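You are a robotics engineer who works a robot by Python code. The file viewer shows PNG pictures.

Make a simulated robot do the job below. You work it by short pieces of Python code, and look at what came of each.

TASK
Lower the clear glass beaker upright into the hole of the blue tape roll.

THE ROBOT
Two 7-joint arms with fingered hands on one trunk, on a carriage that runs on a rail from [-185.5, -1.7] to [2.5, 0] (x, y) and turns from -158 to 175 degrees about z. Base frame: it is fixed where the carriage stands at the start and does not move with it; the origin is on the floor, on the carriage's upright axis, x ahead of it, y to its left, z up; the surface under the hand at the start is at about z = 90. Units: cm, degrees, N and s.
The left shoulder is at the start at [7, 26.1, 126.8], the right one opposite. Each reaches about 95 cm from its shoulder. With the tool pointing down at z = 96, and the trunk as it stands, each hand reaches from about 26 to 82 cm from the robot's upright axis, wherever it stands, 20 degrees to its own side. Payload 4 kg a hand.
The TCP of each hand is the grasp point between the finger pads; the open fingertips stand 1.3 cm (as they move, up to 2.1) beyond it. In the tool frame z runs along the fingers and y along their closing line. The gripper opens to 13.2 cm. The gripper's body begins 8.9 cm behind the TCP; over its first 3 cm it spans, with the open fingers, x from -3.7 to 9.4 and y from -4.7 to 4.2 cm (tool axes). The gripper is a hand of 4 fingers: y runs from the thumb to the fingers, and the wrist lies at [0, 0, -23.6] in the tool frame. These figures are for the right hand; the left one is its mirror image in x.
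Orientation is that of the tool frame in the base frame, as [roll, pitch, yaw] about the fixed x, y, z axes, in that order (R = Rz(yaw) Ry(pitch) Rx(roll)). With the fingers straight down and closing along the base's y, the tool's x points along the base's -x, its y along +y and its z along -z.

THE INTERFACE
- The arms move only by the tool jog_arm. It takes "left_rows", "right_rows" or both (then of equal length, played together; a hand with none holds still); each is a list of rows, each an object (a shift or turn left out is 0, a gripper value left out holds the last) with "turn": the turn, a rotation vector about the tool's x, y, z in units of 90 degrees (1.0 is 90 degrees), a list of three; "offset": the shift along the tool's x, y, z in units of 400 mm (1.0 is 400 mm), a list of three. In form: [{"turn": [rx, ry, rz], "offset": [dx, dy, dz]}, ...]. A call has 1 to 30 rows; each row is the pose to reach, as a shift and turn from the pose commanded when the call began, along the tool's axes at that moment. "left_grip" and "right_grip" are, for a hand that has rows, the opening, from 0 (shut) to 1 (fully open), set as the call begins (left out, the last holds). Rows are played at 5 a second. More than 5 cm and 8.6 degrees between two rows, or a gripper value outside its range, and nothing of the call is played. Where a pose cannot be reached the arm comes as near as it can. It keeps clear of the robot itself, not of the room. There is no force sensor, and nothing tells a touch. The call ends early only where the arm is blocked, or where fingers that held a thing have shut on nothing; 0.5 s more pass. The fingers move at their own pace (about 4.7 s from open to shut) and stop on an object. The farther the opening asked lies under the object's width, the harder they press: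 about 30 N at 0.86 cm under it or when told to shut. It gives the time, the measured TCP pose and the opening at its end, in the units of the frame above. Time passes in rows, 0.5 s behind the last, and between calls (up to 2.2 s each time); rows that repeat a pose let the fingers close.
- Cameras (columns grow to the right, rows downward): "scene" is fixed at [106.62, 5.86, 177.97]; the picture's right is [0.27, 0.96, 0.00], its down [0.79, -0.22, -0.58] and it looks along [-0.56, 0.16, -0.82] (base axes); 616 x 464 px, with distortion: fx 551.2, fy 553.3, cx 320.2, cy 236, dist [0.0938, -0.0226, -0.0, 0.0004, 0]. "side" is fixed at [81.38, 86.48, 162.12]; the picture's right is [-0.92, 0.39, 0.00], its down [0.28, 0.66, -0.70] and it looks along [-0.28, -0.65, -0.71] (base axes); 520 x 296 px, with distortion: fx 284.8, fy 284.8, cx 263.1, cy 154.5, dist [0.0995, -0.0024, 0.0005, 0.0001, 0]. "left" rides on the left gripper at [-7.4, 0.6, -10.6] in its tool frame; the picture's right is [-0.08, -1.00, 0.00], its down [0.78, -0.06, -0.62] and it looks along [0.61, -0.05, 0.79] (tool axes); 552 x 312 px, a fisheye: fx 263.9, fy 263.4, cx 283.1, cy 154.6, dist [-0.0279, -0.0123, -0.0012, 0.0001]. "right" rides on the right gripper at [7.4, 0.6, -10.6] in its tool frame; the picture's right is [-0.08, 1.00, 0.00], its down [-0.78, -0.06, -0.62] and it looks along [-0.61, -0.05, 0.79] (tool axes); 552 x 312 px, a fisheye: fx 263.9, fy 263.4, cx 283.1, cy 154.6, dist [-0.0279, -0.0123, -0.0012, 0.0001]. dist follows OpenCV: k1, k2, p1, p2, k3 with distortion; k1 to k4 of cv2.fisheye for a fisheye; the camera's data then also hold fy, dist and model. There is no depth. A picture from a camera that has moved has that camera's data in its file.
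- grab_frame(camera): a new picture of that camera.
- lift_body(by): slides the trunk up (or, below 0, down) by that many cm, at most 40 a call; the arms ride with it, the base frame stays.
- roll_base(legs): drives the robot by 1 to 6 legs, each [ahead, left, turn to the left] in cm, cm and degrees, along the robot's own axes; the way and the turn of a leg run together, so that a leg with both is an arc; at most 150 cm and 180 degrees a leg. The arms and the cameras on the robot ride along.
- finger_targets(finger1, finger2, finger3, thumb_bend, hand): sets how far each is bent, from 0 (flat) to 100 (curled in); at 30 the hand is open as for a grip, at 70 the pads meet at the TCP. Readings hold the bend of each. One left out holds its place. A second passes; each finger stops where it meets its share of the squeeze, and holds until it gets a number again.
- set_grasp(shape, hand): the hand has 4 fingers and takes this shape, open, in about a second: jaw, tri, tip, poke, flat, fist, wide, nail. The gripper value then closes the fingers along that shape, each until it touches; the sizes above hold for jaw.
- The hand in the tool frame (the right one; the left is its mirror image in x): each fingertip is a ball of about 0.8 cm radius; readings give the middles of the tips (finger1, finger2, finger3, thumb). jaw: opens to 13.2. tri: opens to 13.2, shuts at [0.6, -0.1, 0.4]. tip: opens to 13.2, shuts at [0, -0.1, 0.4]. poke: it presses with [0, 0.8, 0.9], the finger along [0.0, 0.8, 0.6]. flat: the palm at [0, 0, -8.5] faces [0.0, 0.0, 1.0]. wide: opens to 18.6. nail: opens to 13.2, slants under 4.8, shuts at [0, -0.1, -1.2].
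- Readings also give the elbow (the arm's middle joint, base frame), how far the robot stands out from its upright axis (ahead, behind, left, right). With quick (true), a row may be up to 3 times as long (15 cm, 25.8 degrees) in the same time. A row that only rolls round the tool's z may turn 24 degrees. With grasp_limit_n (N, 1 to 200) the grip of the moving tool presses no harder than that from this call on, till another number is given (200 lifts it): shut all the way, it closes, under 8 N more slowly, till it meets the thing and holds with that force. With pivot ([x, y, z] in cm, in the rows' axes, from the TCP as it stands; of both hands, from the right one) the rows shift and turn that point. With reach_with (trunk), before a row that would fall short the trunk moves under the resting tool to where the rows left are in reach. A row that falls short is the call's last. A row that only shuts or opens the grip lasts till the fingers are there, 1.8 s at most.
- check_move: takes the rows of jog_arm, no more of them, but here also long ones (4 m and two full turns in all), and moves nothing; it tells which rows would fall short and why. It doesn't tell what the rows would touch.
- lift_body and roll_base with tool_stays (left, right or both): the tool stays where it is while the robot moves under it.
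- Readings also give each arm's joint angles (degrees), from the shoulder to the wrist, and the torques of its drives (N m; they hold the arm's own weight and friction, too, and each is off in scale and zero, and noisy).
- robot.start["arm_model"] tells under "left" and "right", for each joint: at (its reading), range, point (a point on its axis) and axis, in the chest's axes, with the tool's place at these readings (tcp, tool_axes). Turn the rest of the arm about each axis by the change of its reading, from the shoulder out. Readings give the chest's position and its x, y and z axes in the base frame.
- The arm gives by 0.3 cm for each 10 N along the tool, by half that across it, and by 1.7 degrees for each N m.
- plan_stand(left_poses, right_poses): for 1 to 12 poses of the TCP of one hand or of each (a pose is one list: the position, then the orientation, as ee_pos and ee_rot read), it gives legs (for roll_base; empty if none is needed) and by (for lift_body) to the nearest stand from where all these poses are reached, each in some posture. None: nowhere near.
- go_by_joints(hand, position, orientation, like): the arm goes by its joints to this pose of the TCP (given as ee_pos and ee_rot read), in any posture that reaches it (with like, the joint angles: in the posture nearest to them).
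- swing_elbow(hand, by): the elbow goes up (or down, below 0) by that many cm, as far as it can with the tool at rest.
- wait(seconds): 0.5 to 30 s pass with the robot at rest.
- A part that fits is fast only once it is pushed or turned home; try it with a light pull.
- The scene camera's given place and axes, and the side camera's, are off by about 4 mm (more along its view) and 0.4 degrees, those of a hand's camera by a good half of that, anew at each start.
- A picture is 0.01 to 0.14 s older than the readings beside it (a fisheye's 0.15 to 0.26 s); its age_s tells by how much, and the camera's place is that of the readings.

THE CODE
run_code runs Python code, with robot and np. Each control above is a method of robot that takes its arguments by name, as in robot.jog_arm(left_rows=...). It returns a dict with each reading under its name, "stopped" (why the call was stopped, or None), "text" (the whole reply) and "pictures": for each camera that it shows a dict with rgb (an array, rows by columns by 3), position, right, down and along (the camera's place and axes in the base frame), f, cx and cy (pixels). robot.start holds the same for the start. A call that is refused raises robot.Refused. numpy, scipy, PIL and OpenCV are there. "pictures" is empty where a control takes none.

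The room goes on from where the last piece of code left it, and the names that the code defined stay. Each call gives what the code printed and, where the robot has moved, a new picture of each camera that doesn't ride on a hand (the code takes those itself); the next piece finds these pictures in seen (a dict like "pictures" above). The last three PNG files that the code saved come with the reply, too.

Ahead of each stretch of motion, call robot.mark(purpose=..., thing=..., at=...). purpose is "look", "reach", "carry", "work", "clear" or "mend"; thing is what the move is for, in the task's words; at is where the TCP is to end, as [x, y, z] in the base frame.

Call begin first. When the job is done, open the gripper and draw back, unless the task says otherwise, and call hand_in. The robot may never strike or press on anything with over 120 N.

Request:
begin()

```text
The code runs in /workdir/runs/start0.
clock: 0.0
left_ee_pos: [52.66, 41.47, 112.76]
left_ee_rot: [-180.0, 0.0, -179.9]
left_opening: 13.16
left_shape: jaw
left_bend: [30.0, 30.0, 30.0, 30.0]
left_fingertips: [[-2.27, 7.34, 0.47], [0.04, 7.34, 0.47], [2.27, 7.41, 0.54], [0.01, -7.67, 0.43]]
left_joint angles: [85.7, 64.1, -68.5, 91.0, -91.6, 107.7, -63.7]
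left_joint torques: [16.07, 1.14, 8.36, 0.84, 0.96, 0.13, 0.05]
left_elbow: [25.89, 58.25, 126.76]
right_ee_pos: [63.21, 1.12, 109.28]
right_ee_rot: [180.0, 0.0, 180.0]
right_opening: 13.21
right_shape: jaw
right_bend: [30.0, 30.0, 30.0, 30.0]
right_fingertips: [[2.32, 7.35, 0.53], [-0.04, 7.52, 0.43], [-2.37, 7.45, 0.54], [0.04, -7.45, 0.39]]
right_joint angles: [81.3, 3.5, -67.1, 78.9, 76.5, -109.9, -18.7]
right_joint torques: [23.54, -1.51, 7.68, 2.64, -0.82, -0.04, 0.2]
right_elbow: [44.21, -25.64, 122.18]
trunk travel left (down, up): [-74.6, 19.4]
robot x, y, heading: [0.1, 0.0, 0.1]
stands out: [67.7, 206.6, 65.7, 33.2]
chest position: [-0.05, -0.03, 126.75]
chest axes: [[1.0, 0.0, 0.0], [0.0, 1.0, 0.0], [0.0, 0.0, 1.0]]
at 0 s; pictures: scene, side
```

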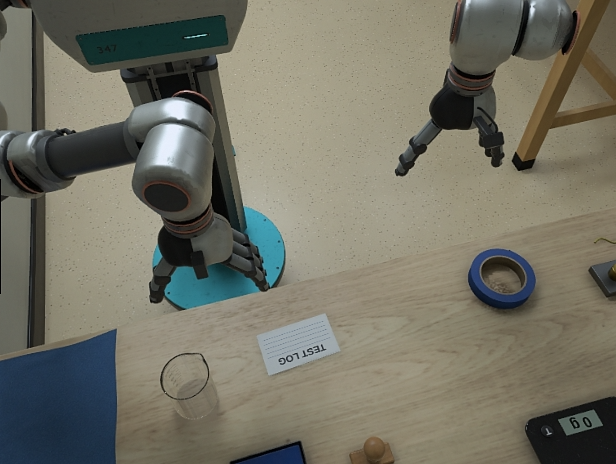

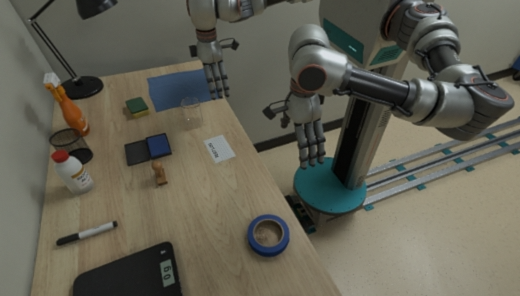

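```python
from PIL import Image
import cv2
print(robot.start.keys())
P={}
for c in ['scene','side','left','right']:
    r=robot.grab_frame(camera=c)
    P[c]=r['pictures'][c]
    print(c,{k:v for k,v in P[c].items() if k!='rgb'})
def crop(p,box,s,name):
    im=Image.fromarray(p['rgb']).crop(box)
    im=im.resize((im.width*s,im.height*s),Image.BICUBIC); im.save(name)
crop(P['scene'],(140,330,240,440),9,'a.png')
crop(P['left'],(0,0,552,312),2,'b.png')
crop(P['right'],(0,0,552,312),2,'c.png')
print(robot.start['arm_model'])
```

```text
dict_keys(['stopped', 'text', 'clock', 'left_ee_pos', 'left_ee_rot', 'left_opening', 'left_shape', 'left_bend', 'left_fingertips', 'left_joint angles', 'left_joint torques', 'left_elbow', 'right_ee_pos', 'right_ee_rot', 'right_opening', 'right_shape', 'right_bend', 'right_fingertips', 'right_joint angles', 'right_joint torques', 'right_elbow', 'trunk travel left (down, up)', 'robot x, y, heading', 'stands out', 'chest position', 'chest axes', 'pictures', 'arm_model'])
scene {'position': array([106.62,   5.86, 177.97]), 'right': array([0.2711, 0.9625, 0.    ]), 'down': array([ 0.7853, -0.2212, -0.5783]), 'along': array([-0.5566,  0.1568, -0.8158]), 'f': 551.2, 'cx': 320.2, 'cy': 236.0, 'fy': 553.3, 'dist': array([ 0.0938, -0.0226, -0.    ,  0.0004,  0.    ]), 'model': 'radial', 'age_s': 0.027}
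side {'position': array([ 81.38,  86.48, 162.12]), 'right': array([-0.9201,  0.3918,  0.    ]), 'down': array([ 0.279 ,  0.6552, -0.702 ]), 'along': array([-0.275 , -0.6459, -0.7122]), 'f': 284.8, 'cx': 263.1, 'cy': 154.5, 'fy': 284.8, 'dist': array([ 0.0995, -0.0024,  0.0005,  0.0001,  0.    ]), 'model': 'radial', 'age_s': 0.027}
left {'position': array([ 60.13,  41.96, 123.58]), 'right': array([ 7.850e-02, -9.969e-01,  7.000e-04]), 'down': array([-0.785 , -0.0614,  0.6164]), 'along': array([-0.6145, -0.0489, -0.7874]), 'f': 263.9, 'cx': 283.1, 'cy': 154.6, 'fy': 263.4, 'dist': array([-0.0279, -0.0123, -0.0012,  0.0001]), 'model': 'fisheye', 'age_s': 0.177}
right {'position': array([ 55.87,   1.67, 119.89]), 'right': array([7.68e-02, 9.97e-01, 1.00e-04]), 'down': array([ 0.7847, -0.0605,  0.6169]), 'along': array([ 0.6151, -0.0474, -0.7871]), 'f': 263.9, 'cx': 283.1, 'cy': 154.6, 'fy': 263.4, 'dist': array([-0.0279, -0.0123, -0.0012,  0.0001]), 'model': 'fisheye', 'age_s': 0.244}
{'left': {'at': [85.74, 64.15, -68.49, 90.95, -91.64, 107.69, -63.72], 'range': [[-66.0, 170.0], [-23.0, 147.0], [-147.0, 147.0], [2.0, 144.0], [-164.0, 164.0], [-115.0, 115.0], [-172.0, 172.0]], 'point': [[7.0, 18.79, 0.0], [7.0, 26.1, 0.0], [11.86, 36.16, -0.36], [25.9, 58.36, -0.26], [36.35, 56.71, 2.87], [52.7, 41.45, 9.7], [52.7, 41.45, 4.2]], 'axis': [[0.0, -1.0, 0.0], [0.0744, 0.0, 0.9972], [-0.4348, -0.8999, 0.0324], [0.2599, -0.1599, -0.9523], [-0.8549, 0.4206, -0.3039], [0.4415, 0.8973, -0.0001], [0.0, 0.0001, 1.0]], 'slides': [False, False, False, False, False, False, False], 'tcp': [52.7, 41.45, -13.94], 'tool_axes': [[-1.0, -0.0014, 0.0], [-0.0014, 1.0, -0.0001], [0.0, -0.0001, -1.0]]}, 'right': {'at': [81.33, 3.5, -67.09, 78.94, 76.47, -109.91, -18.74], 'range': [[-66.0, 170.0], [-23.0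, 147.0], [-147.0, 147.0], [2.0, 144.0], [-164.0, 164.0], [-115.0, 115.0], [-172.0, 172.0]], 'point': [[7.0, -18.8, 0.0], [7.0, -26.11, 0.0], [18.03, -26.79, -1.68], [44.12, -25.5, -4.43], [50.28, -16.82, -1.52], [63.18, 1.11, 6.14], [63.18, 1.11, 0.64]], 'axis': [[0.0, -1.0, 0.0], [-0.1507, 0.0, -0.9886], [0.9867, -0.0611, -0.1505], [0.1153, -0.3886, 0.9142], [0.3014, 0.8906, 0.3405], [0.9472, -0.3207, 0.0002], [0.0002, -0.0001, -1.0]], 'slides': [False, False, False, False, False, False, False], 'tcp': [63.19, 1.11, -17.5], 'tool_axes': [[-1.0, -0.0006, -0.0002], [-0.0006, 1.0, -0.0001], [0.0002, -0.0001, -1.0]]}}
at 0 s; pictures: a.png, b.png, c.png
```

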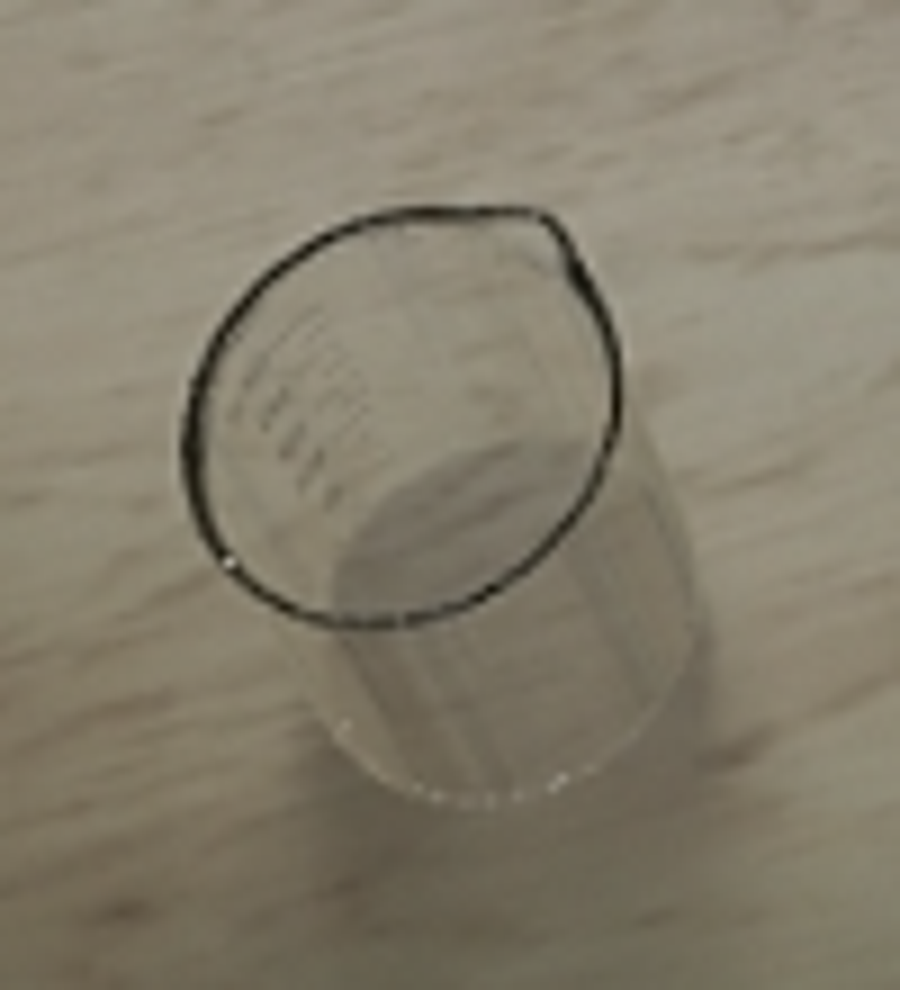

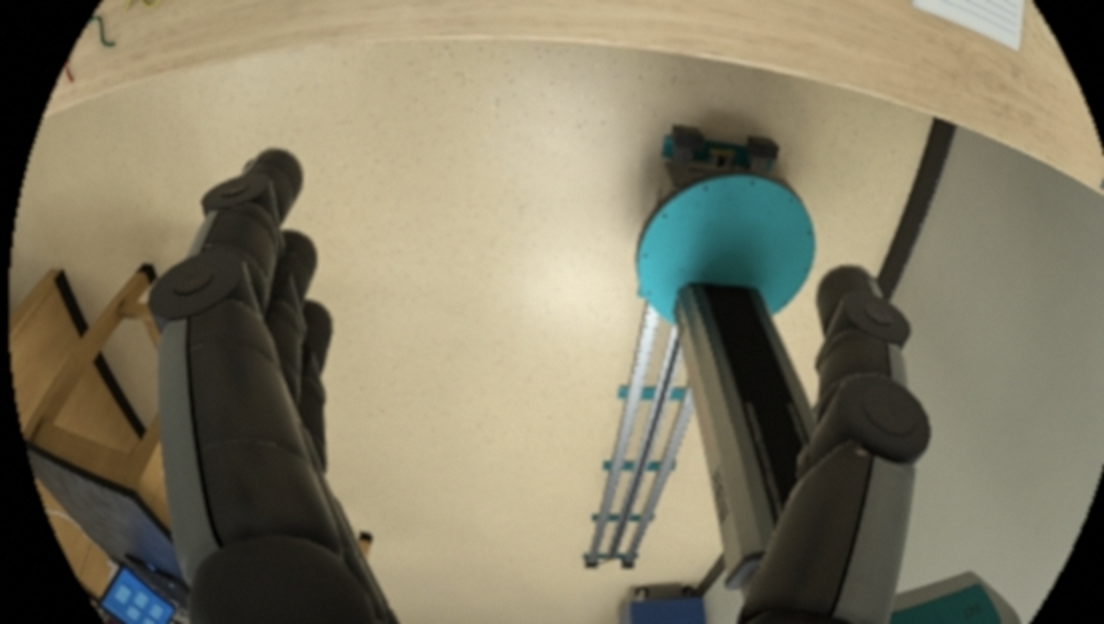

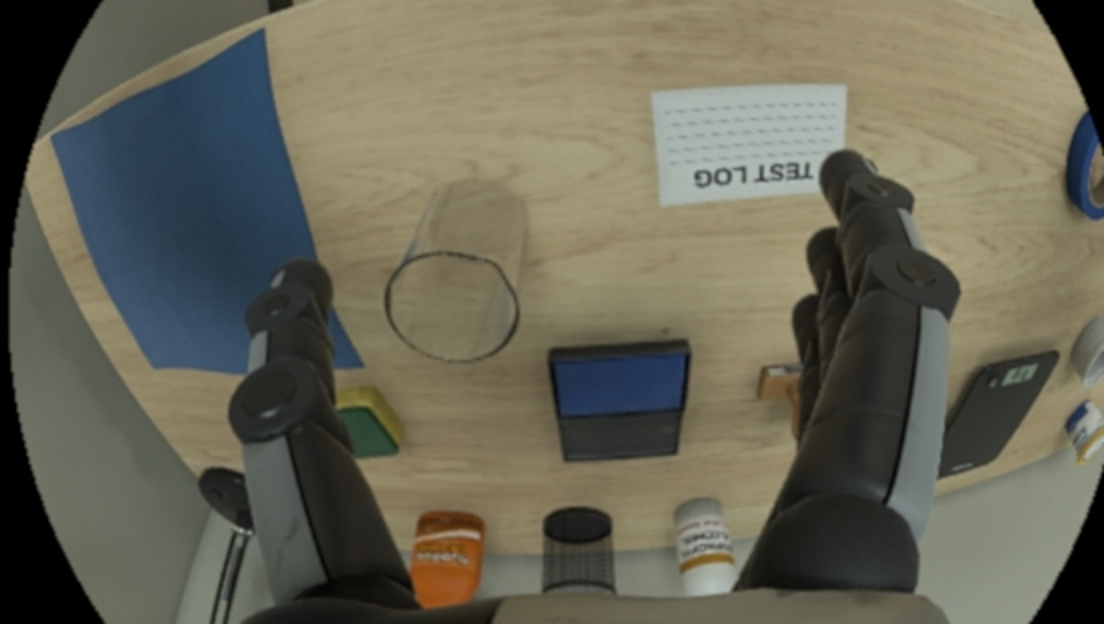

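```python
crop(P['scene'],(455,235,550,320),10,'a.png')
crop(P['side'],(235,200,305,270),12,'b.png')
crop(P['side'],(165,85,215,140),16,'c.png')
```

```text
at 0 s; pictures: a.png, b.png, c.png
```

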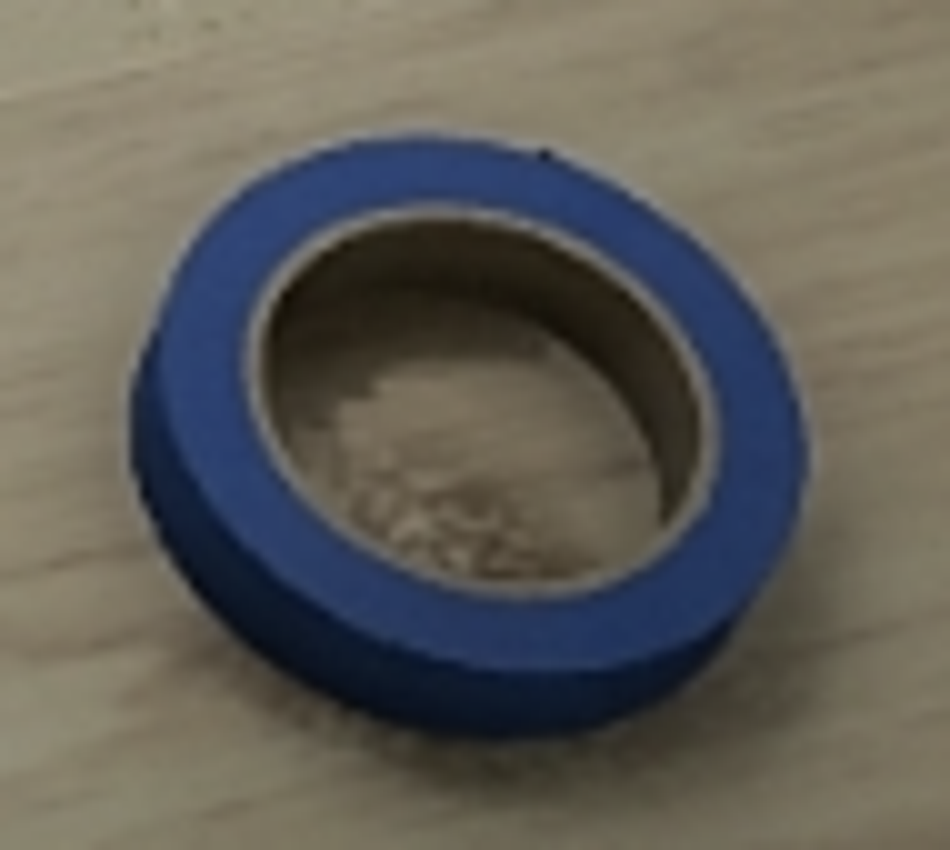

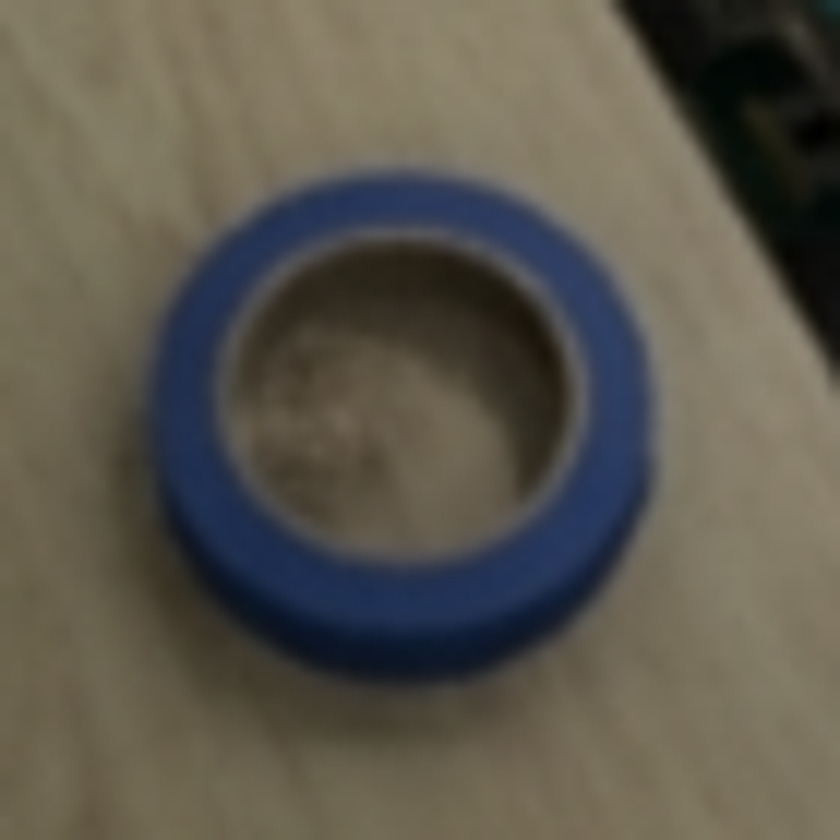

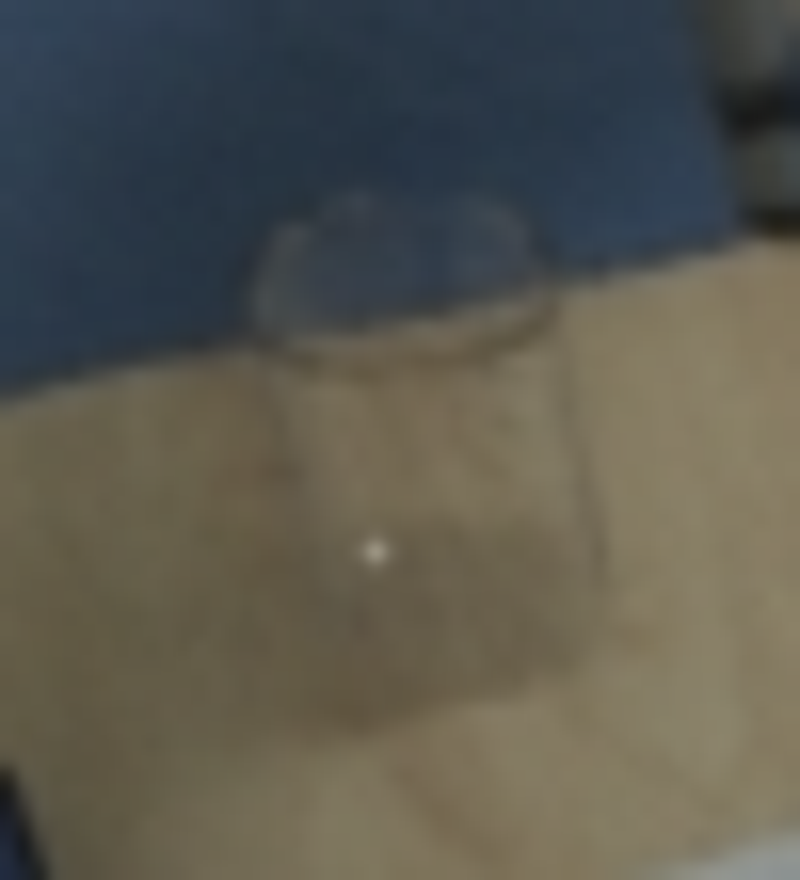

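```python
from scipy.optimize import least_squares
from scipy.spatial.transform import Rotation as Rot
def K(p): return np.array([[p['f'],0,p['cx']],[0,p['fy'],p['cy']],[0,0,1.]])
def Rc(p): return np.array([p['right'],p['down'],p['along']],float)
def proj(p,X):
    X=np.atleast_2d(np.array(X,float)); Y=(X-p['position'])@Rc(p).T
    if p['model']=='fisheye':
        r=np.hypot(Y[:,0],Y[:,1]); th=np.arctan2(r,Y[:,2]); k=p['dist']
        td=th*(1+k[0]*th**2+k[1]*th**4+k[2]*th**6+k[3]*th**8)
        return np.c_[p['f']*td*Y[:,0]/r+p['cx'],p['fy']*td*Y[:,1]/r+p['cy']]
    return cv2.projectPoints(Y,np.zeros(3),np.zeros(3),K(p),np.array(p['dist'],float))[0][:,0]
def rays(p,uv):
    uv=np.array(uv,float).reshape(-1,1,2)
    if p['model']=='fisheye': n=cv2.fisheye.undistortPoints(uv,K(p),np.array(p['dist'],float))[:,0]
    else: n=cv2.undistortPoints(uv,K(p),np.array(p['dist'],float))[:,0]
    d=np.c_[n,np.ones(len(n))]@Rc(p); return d/np.linalg.norm(d,axis=1)[:,None]
def onz(p,uv,z):
    d=rays(p,uv); t=(z-p['position'][2])/d[:,2]; return p['position']+d*t[:,None]
def tri(obs):
    A=np.zeros((3,3));b=np.zeros(3)
    for p,uv in obs:
        d=rays(p,uv)[0];M=np.eye(3)-np.outer(d,d);A+=M;b+=M@p['position']
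    X=np.linalg.solve(A,b); return X,[np.round(proj(p,X)[0]-uv,1) for p,uv in obs]
def fitc(X):
    A=np.c_[2*X[:,:2],np.ones(len(X))];s=np.linalg.lstsq(A,(X[:,:2]**2).sum(1),rcond=None)[0]
    r=np.sqrt(s[2]+s[0]**2+s[1]**2);return np.round([s[0],s[1],r,np.std(np.linalg.norm(X[:,:2]-s[:2],axis=1))],3)
def un(pts,box,s): return (np.array(pts,float)+.5)/s-.5+np.array(box[:2])
rim_s=un([(190,450),(205,365),(260,285),(340,230),(618,385),(600,470),(540,555),(470,603),(385,625),(300,612),(230,560)],(140,330),9)
rim_r=un([(386,298),(398,268),(425,255),(519,315),(505,346),(465,361),(420,351),(395,327)],(0,0),2)
for z in [96,97,98,99,100,101]: print(z,fitc(onz(P['scene'],rim_s,z)),fitc(onz(P['right'],rim_r,z)))
bot_s=un([(345,725),(400,780),(480,803),(560,782),(640,725),(695,640),(335,580),(400,490),(520,440)],(140,330),9)
print(fitc(onz(P['scene'],bot_s,90)))
hole_s=un([(265,365),(290,280),(350,230),(430,217),(530,240),(620,298),(680,370),(702,440),(680,515),(620,568),(530,585),(430,565),(340,500),(285,430)],(455,235),10)
hole_d=un([(232,390),(260,305),(320,255),(400,238),(480,255),(545,315),(572,395),(545,480),(480,535),(400,552),(320,532),(258,475)],(235,200),12)
for z in [91,92,92.5,93,94]: print(z,fitc(onz(P['scene'],hole_s,z)),fitc(onz(P['side'],hole_d,z)))
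crop(P['right'],(180,75,280,195),9,'a.png')
crop(P['right'],(310,25,440,120),8,'b.png')
crop(P['scene'],(245,300,355,390),9,'c.png')
```

```text
96 [ 7.0142e+01 -5.4640e+00  3.6050e+00  2.9000e-02] [ 7.4121e+01 -6.5340e+00  4.0430e+00  3.9000e-02]
97 [ 7.0587e+01 -5.3260e+00  3.5610e+00  2.9000e-02] [ 7.3357e+01 -6.1910e+00  3.8740e+00  3.8000e-02]
98 [ 7.1032e+01 -5.1880e+00  3.5170e+00  2.9000e-02] [ 7.2593e+01 -5.8480e+00  3.7050e+00  3.6000e-02]
99 [ 7.1477e+01 -5.0500e+00  3.4730e+00  2.8000e-02] [ 7.1829e+01 -5.5040e+00  3.5350e+00  3.4000e-02]
100 [ 7.1922e+01 -4.9110e+00  3.4290e+00  2.8000e-02] [ 7.1065e+01 -5.1610e+00  3.3660e+00  3.3000e-02]
101 [ 7.2367e+01 -4.7730e+00  3.3850e+00  2.7000e-02] [ 7.0301e+01 -4.8170e+00  3.1970e+00  3.1000e-02]
[ 7.1735e+01 -4.9560e+00  3.2460e+00  4.8000e-02]
91 [64.519 52.31   3.825  0.112] [6.4388e+01 4.9996e+01 3.9090e+00 2.6000e-02]
92 [65.003 51.776  3.781  0.111] [6.4627e+01 5.0509e+01 3.8540e+00 2.5000e-02]
92.5 [65.245 51.509  3.759  0.11 ] [6.4746e+01 5.0766e+01 3.8270e+00 2.5000e-02]
93 [65.487 51.242  3.737  0.109] [6.4866e+01 5.1022e+01 3.7990e+00 2.5000e-02]
94 [65.971 50.708  3.693  0.108] [6.5105e+01 5.1535e+01 3.7440e+00 2.5000e-02]
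at 0 s; pictures: a.png, b.png, c.png
```

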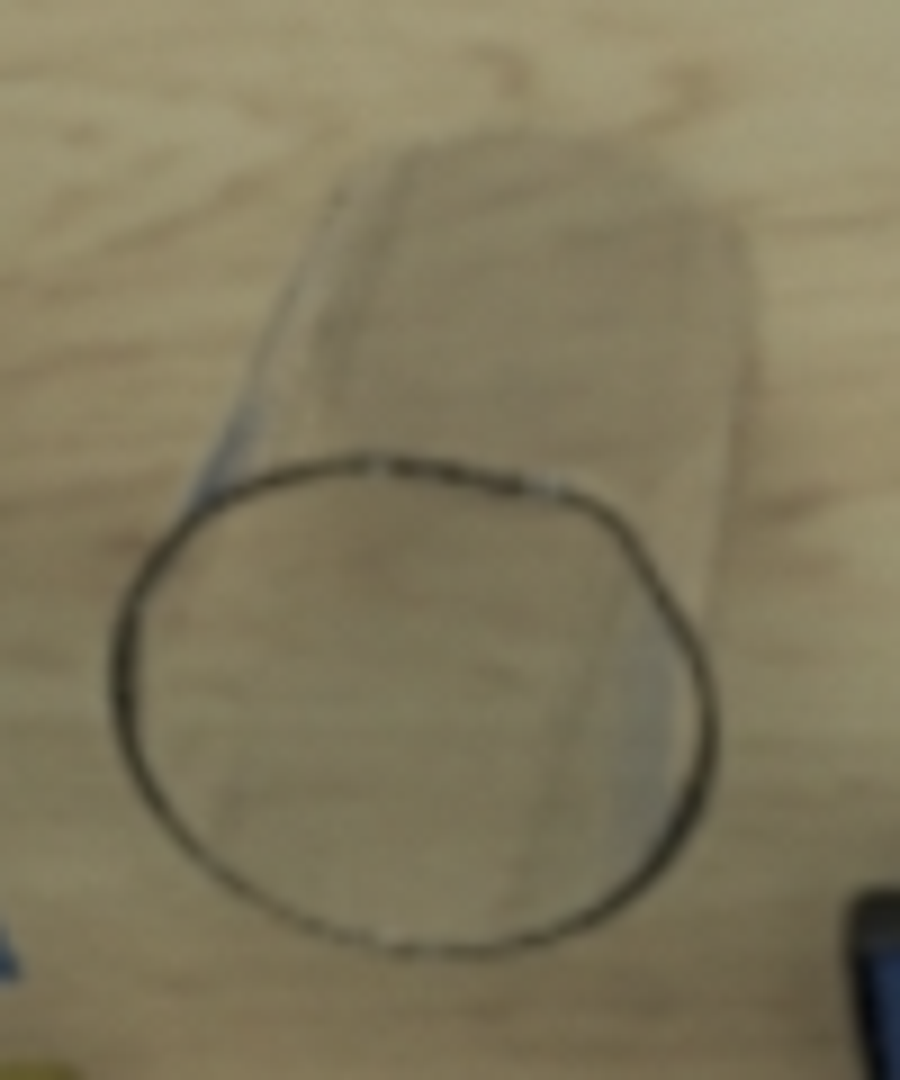

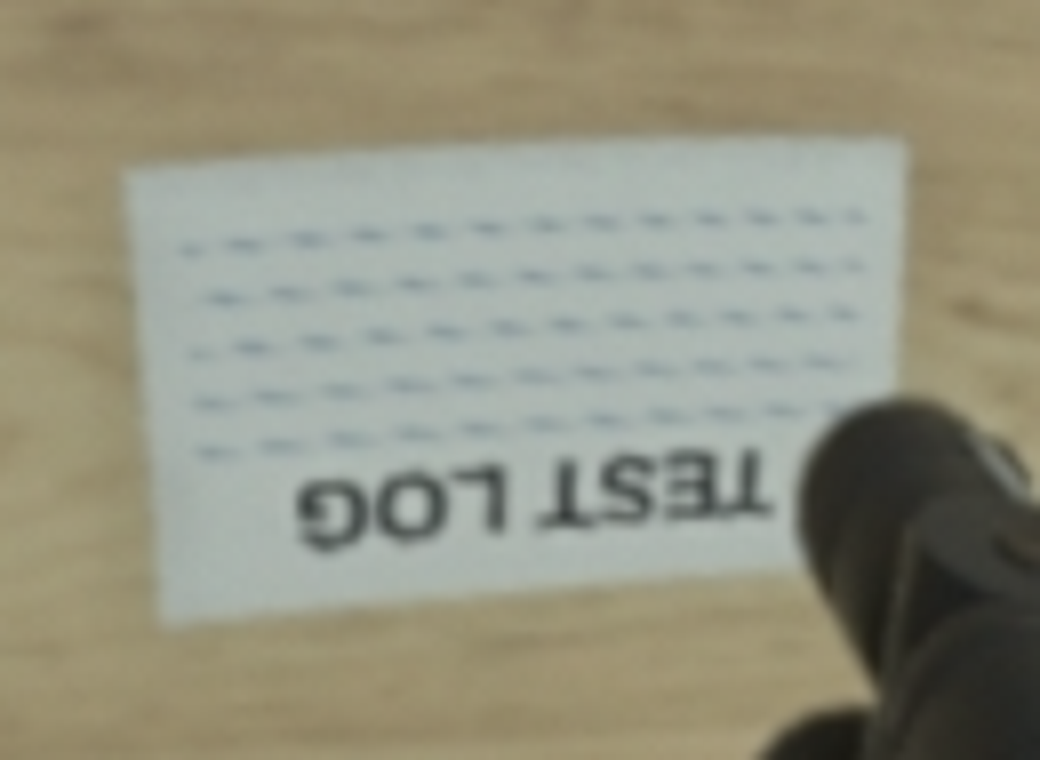

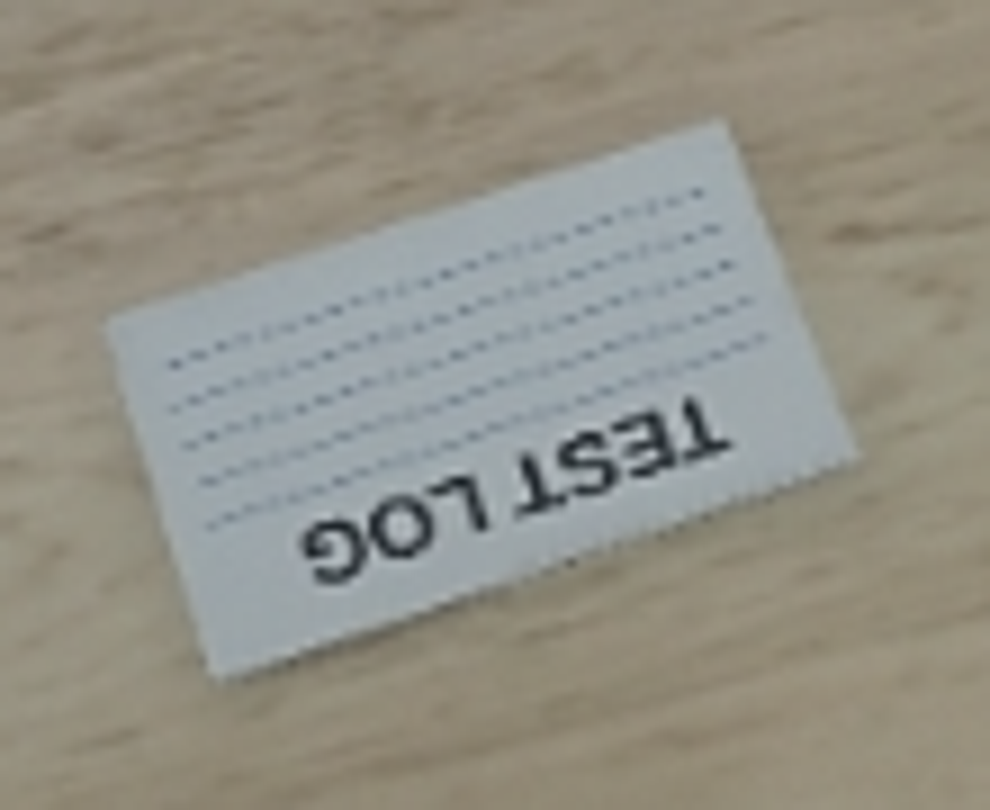

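```python
np.set_printoptions(suppress=True,precision=3,linewidth=160)
cr=un([(122,172),(908,138),(163,628)],(310,25),8); cs=un([(102,322),(722,117),(218,686)],(245,300),9)
for a,b in zip(cr,cs): print(tri([(P['right'],a),(P['scene'],b)]))
rim_r=un([(122,680),(135,595),(200,515),(290,477),(710,740),(690,825),(630,897),(540,940),(450,952),(330,930),(230,880),(155,795)],(180,75),9)
for z in [99,99.3,99.6]: print(z,fitc(onz(P['scene'],rim_s,z)),fitc(onz(P['right'],rim_r,z)))
print('spout',onz(P['scene'],un([(543,213)],(140,330),9),99.2),onz(P['right'],un([(600,510)],(180,75),9),99.2))
print('wall',onz(P['scene'],[(45,20),(45,100),(45,220),(45,330)],0))
print('wall',onz(P['left'],un([(935,120),(880,275),(700,580)],(0,0),2),0))
print('leg',onz(P['scene'],[(523,168)],0))
print('table edge',onz(P['scene'],[(0,355),(300,283),(615,208)],90))
print('lamp',onz(P['side'],[(82,87)],91), 'table corner',onz(P['side'],[(200,58),(100,76)],90))
for kw in [dict(left_poses=[[71.6,-5.3,96.5,180,0,150],[71.6,-5.3,104,180,0,150],[65,51,104,180,0,180],[65,51,96.5,180,0,180]]),
           dict(right_poses=[[71.6,-5.3,96.5,180,0,150],[65,51,96.5,180,0,210]]),dict(right_poses=[[65,51,96.5,180,0,210]])]:
    try: print(robot.plan_stand(**kw)['text'])
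    except Exception as e: print(e)
crop(P['scene'],(0,0,616,464),2,'a.png');crop(P['side'],(0,0,520,296),3,'b.png')
```

```text
(array([63.752,  6.139, 89.846]), [array([ 2. , -0.3]), array([-1.3,  0.6])])
(array([62.768, 18.952, 89.677]), [array([ 1.1, -0.3]), array([-0.6,  0.7])])
(array([71.393,  6.731, 89.848]), [array([ 1.8, -0.3]), array([-1.3,  0.7])])
99 [71.477 -5.05   3.473  0.028] [71.849 -5.552  3.496  0.032]
99.3 [71.611 -5.008  3.46   0.028] [71.619 -5.448  3.445  0.032]
99.6 [71.744 -4.967  3.447  0.028] [71.39  -5.344  3.395  0.031]
spout [[68.78  -2.384 99.2  ]] [[68.983 -2.817 99.2  ]]
wall [[-187.     -61.331    0.   ]
 [-123.847  -62.204    0.   ]
 [ -51.769  -62.657    0.   ]
 [  -2.39   -62.414    0.   ]]
wall [[  40.871  -65.508   -0.   ]
 [ -14.091  -66.009    0.   ]
 [-244.612  -65.886    0.   ]]
leg [[-25.466 133.062   0.   ]]
table edge [[ 55.372 -34.728  90.   ]
 [ 55.777  16.314  90.   ]
 [ 55.899  80.74   90.   ]]
lamp [[110.13  -46.716  91.   ]] table corner [[ 56.126 -56.902  90.   ]
 [103.215 -55.813  90.   ]]
legs: [[0.0, 0.0, -30.0]]
by: 0.0
legs: [[0.0, 0.0, 90.0]]
by: 0.0
legs: [[0.0, 0.0, 90.0]]
by: 0.0
at 0 s; pictures: scene, side, a.png, b.png
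```

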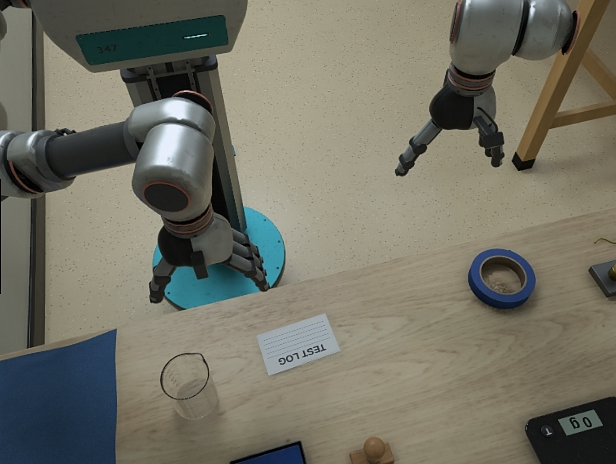

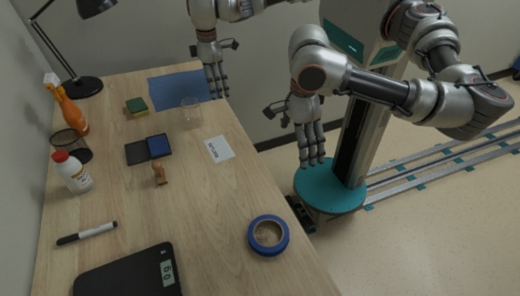

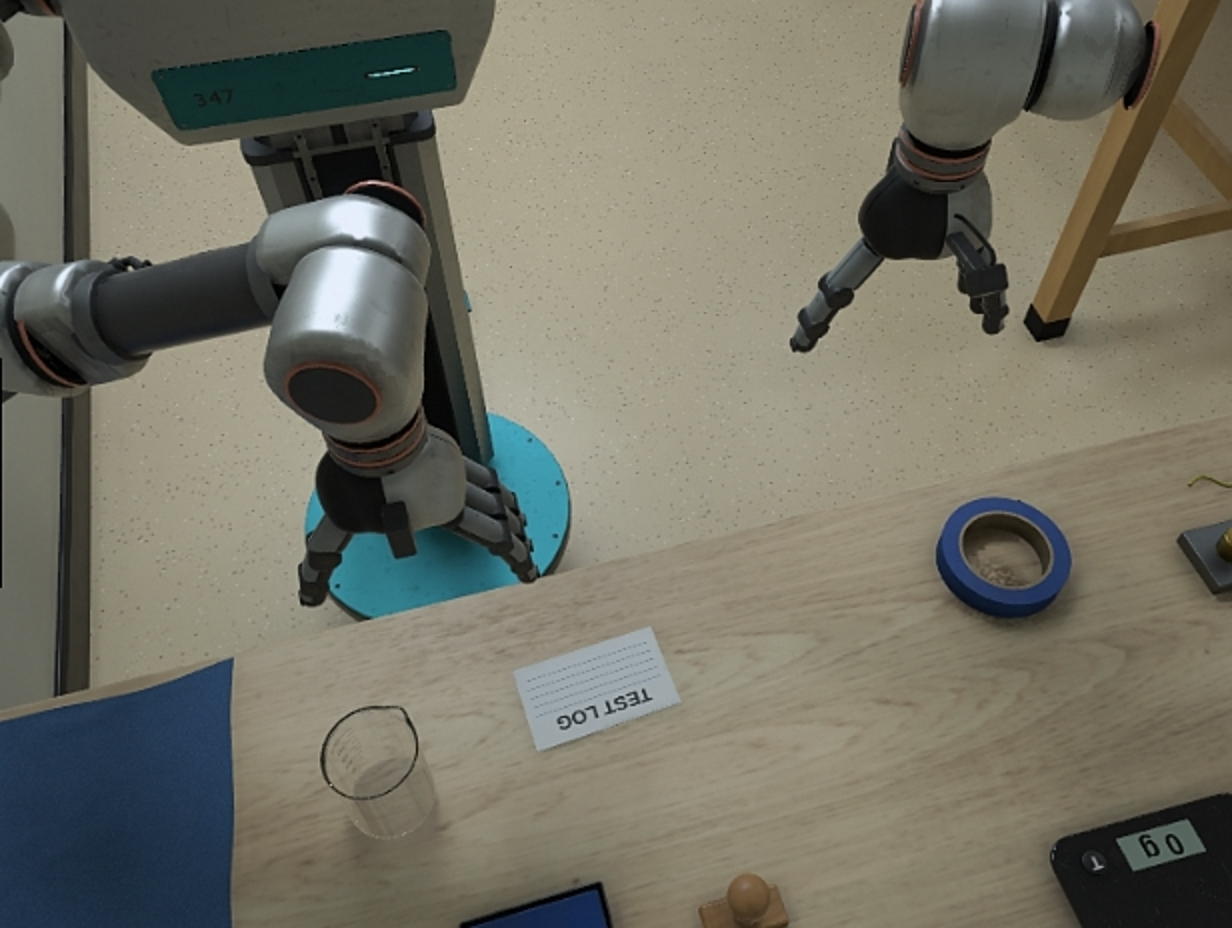

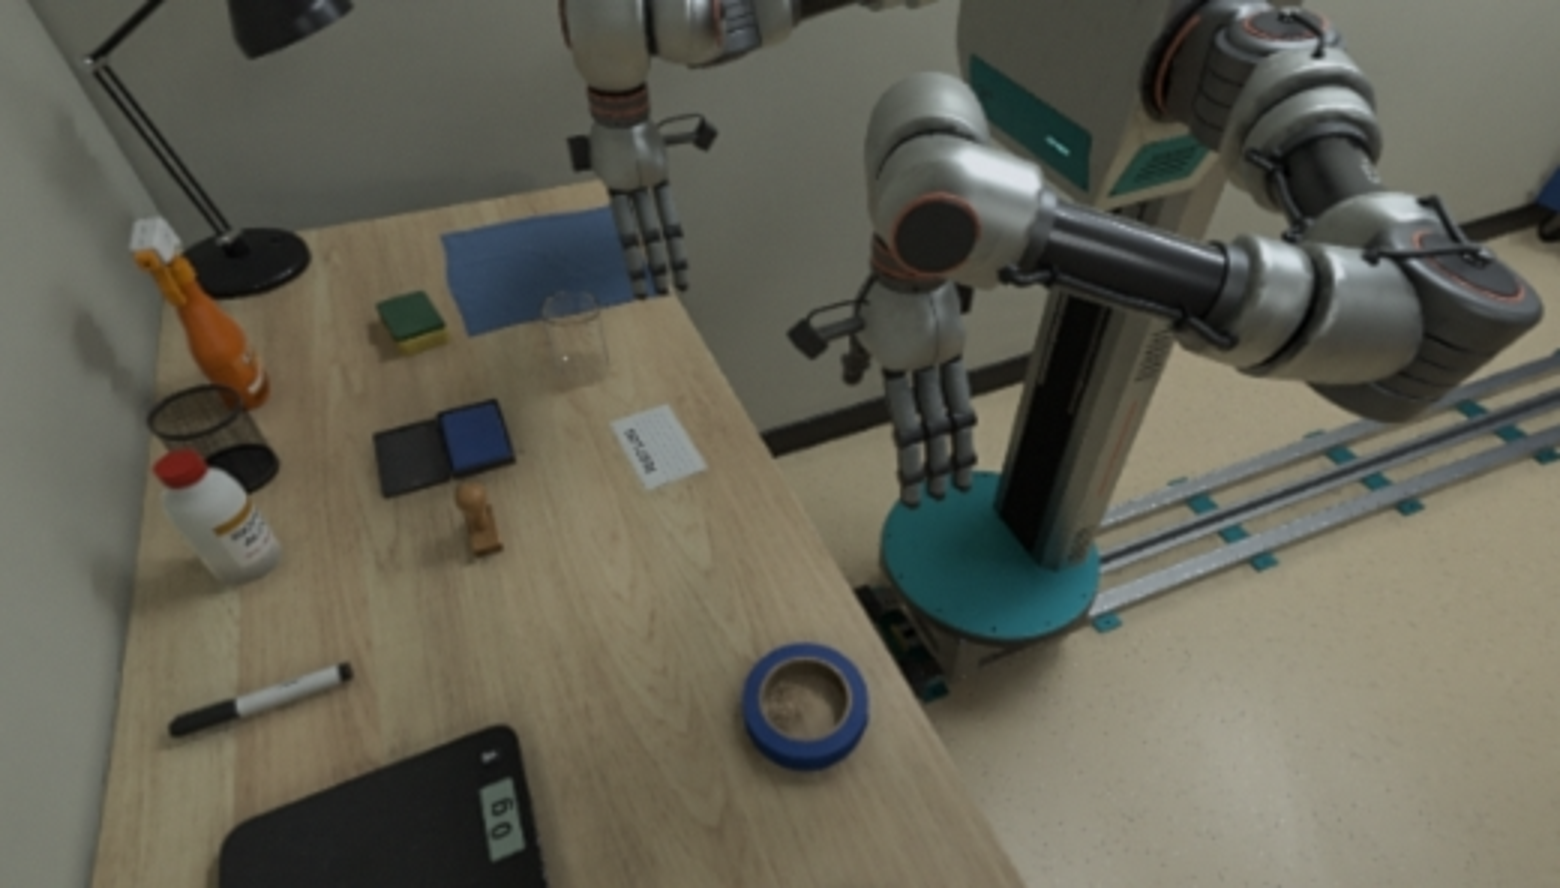

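```python
robot.mark(purpose="reach",thing="clear glass beaker",at=[71.6,-5.3,96.8])
r=robot.roll_base(legs=[[0,0,-30]])
print(r['text'])
L1=robot.grab_frame(camera='left')['pictures']['left']
crop(L1,(0,0,552,312),2,'a.png')
```

```text
clock: 2.0
left_ee_pos: [66.33, 9.18, 112.83]
left_ee_rot: [179.9, -0.1, 149.6]
left_opening: 13.16
left_shape: jaw
left_bend: [30.0, 30.0, 30.0, 30.0]
left_fingertips: [[-2.27, 7.34, 0.47], [0.04, 7.34, 0.47], [2.27, 7.41, 0.54], [0.01, -7.67, 0.43]]
left_joint angles: [85.7, 64.1, -68.5, 90.9, -91.6, 107.7, -63.7]
left_joint torques: [15.66, 1.31, 8.47, 1.07, 1.11, 0.0, 0.03]
left_elbow: [51.57, 37.55, 126.45]
right_ee_pos: [55.12, -30.89, 109.27]
right_ee_rot: [-179.9, 0.0, 149.7]
right_opening: 13.21
right_shape: jaw
right_bend: [30.0, 30.0, 30.0, 30.0]
right_fingertips: [[2.32, 7.35, 0.53], [-0.04, 7.52, 0.43], [-2.37, 7.45, 0.54], [0.04, -7.45, 0.39]]
right_joint angles: [81.3, 3.5, -67.1, 79.0, 76.5, -109.9, -18.7]
right_joint torques: [23.78, -1.64, 7.07, 2.32, -0.9, -0.14, 0.18]
right_elbow: [25.18, -44.63, 122.43]
trunk travel left (down, up): [-74.6, 19.4]
robot x, y, heading: [-0.08, -0.09, -30.2]
stands out: [67.6, 183.5, 65.8, 116.4]
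chest position: [0.04, 0.07, 126.9]
chest axes: [[0.863, -0.5052, 0.0003], [0.5052, 0.863, -0.0007], [0.0002, 0.0008, 1.0]]
at 2 s; pictures: scene, side, a.png
```

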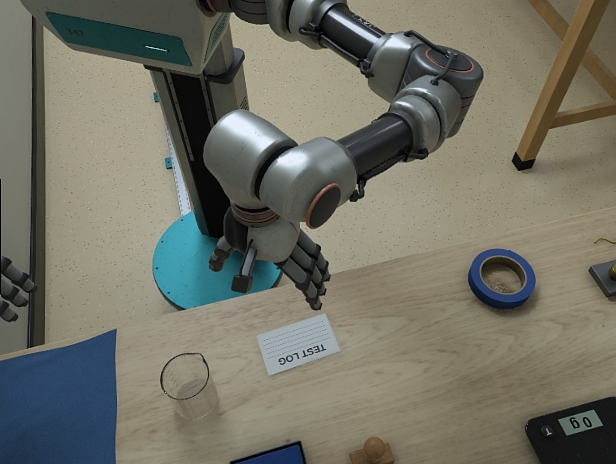

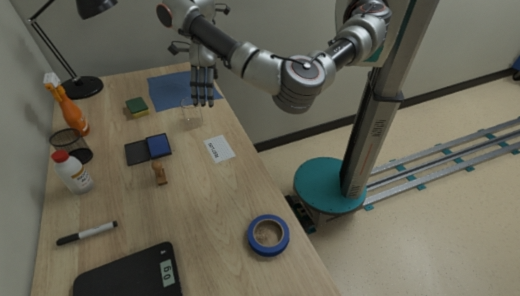

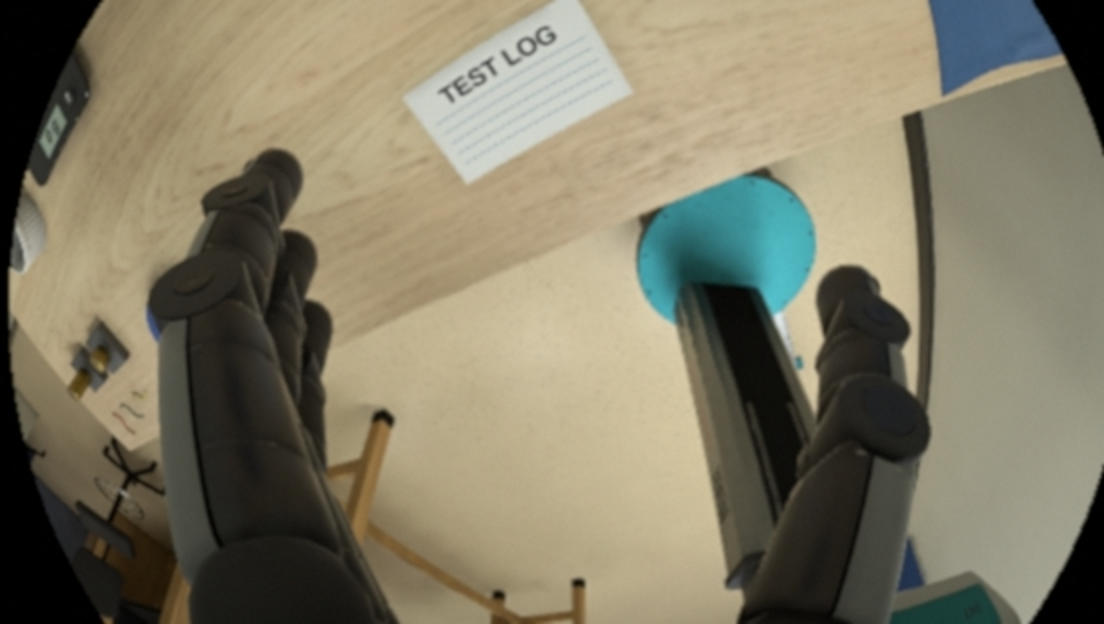

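```python
def RE(e): return Rot.from_euler('xyz',e,degrees=True)
cur_p=np.array(r['left_ee_pos']); cur_R=RE([180,0,149.75])
def rows_for(ps,Rs):
    return [dict(offset=(cur_R.inv().apply(np.array(p)-cur_p)/40).tolist(),turn=((cur_R.inv()*R).as_rotvec(degrees=True)/90).tolist()) for p,R in zip(ps,Rs)]
def bez(ctrl,R1,n):
    from math import comb
    C=np.array([cur_p]+list(ctrl),float);m=len(C)-1
    t=np.arange(1,n+1)/n; s=t*t*(3-2*t)
    ps=[sum(comb(m,i)*u**i*(1-u)**(m-i)*C[i] for i in range(m+1)) for u in s]
    rv=(cur_R.inv()*R1).as_rotvec()
    return ps,[cur_R*Rot.from_rotvec(rv*u) for u in s]
def play(ps,Rs,**kw):
    global cur_p,cur_R
    r=robot.jog_arm(left_rows=rows_for(ps,Rs),**kw)
    cur_p=np.array(ps[-1],float);cur_R=Rs[-1]
    show(r); return r
def show(r):
    for k in ['stopped','clock','left_ee_pos','left_ee_rot','left_opening','left_bend','left_fingertips','left_joint angles','left_joint torques','left_elbow','chest position']: print(k,r.get(k))
ps,Rs=bez([[71.6,-5.3,109],[71.6,-5.3,102.5]],RE([180,0,145]),10)
ck=robot.check_move(left_rows=rows_for(ps+[[71.6,-5.3,96.8],[71.6,-5.3,103],[65,51,103],[65,51,96.8]],Rs+[Rs[-1]]*2+[RE([180,0,180])]*2));print(ck['text'])
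```

```text
every row is in reach
left fingertips at the last pose, as now bent (base frame): [[67.4, 58.4, 96.4], [65.1, 58.4, 96.4], [62.8, 58.4, 96.4], [65.1, 43.4, 96.5]]
at 2 s; pictures: scene, side
```

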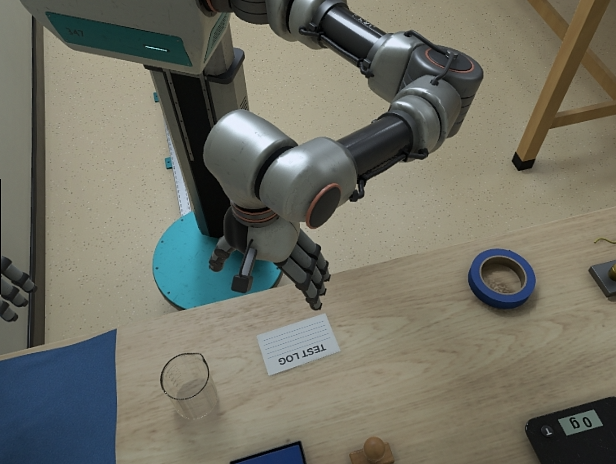

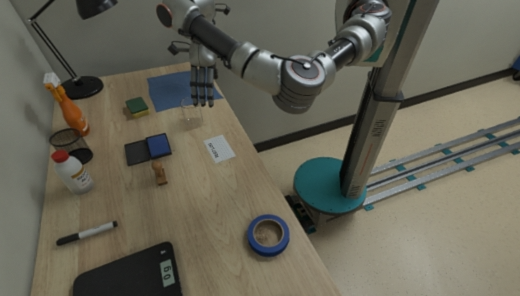

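```python
robot.mark(purpose="reach",thing="clear glass beaker",at=[71.6,-5.3,102.5])
r=play(ps,Rs,left_grip=0.75)
r2=r
L2=robot.grab_frame(camera='left')['pictures']['left']
crop(L2,(0,0,552,312),2,'a.png')
crop(L2,(190,0,390,200),5,'b.png')
R2=robot.grab_frame(camera='right')['pictures']['right']
crop(R2,(0,0,552,312),2,'c.png')
```

```text
stopped None
clock 4.3
left_ee_pos [71.68, -5.38, 102.46]
left_ee_rot [179.7, -0.2, 145.3]
left_opening 9.71
left_bend [40.0, 40.0, 40.0, 41.0]
left_fingertips [[-2.29, 5.76, 0.5], [0.04, 5.83, 0.52], [2.33, 5.77, 0.56], [-0.02, -5.98, 0.37]]
left_joint angles [80.3, 41.9, -73.2, 69.2, -100.6, 97.2, -68.8]
left_joint torques [22.15, 2.04, 8.26, 2.02, 1.05, 0.01, 0.05]
left_elbow [56.12, 23.75, 122.69]
chest position [0.02, -0.03, 126.79]
at 4 s; pictures: scene, side, a.png, b.png, c.png
```

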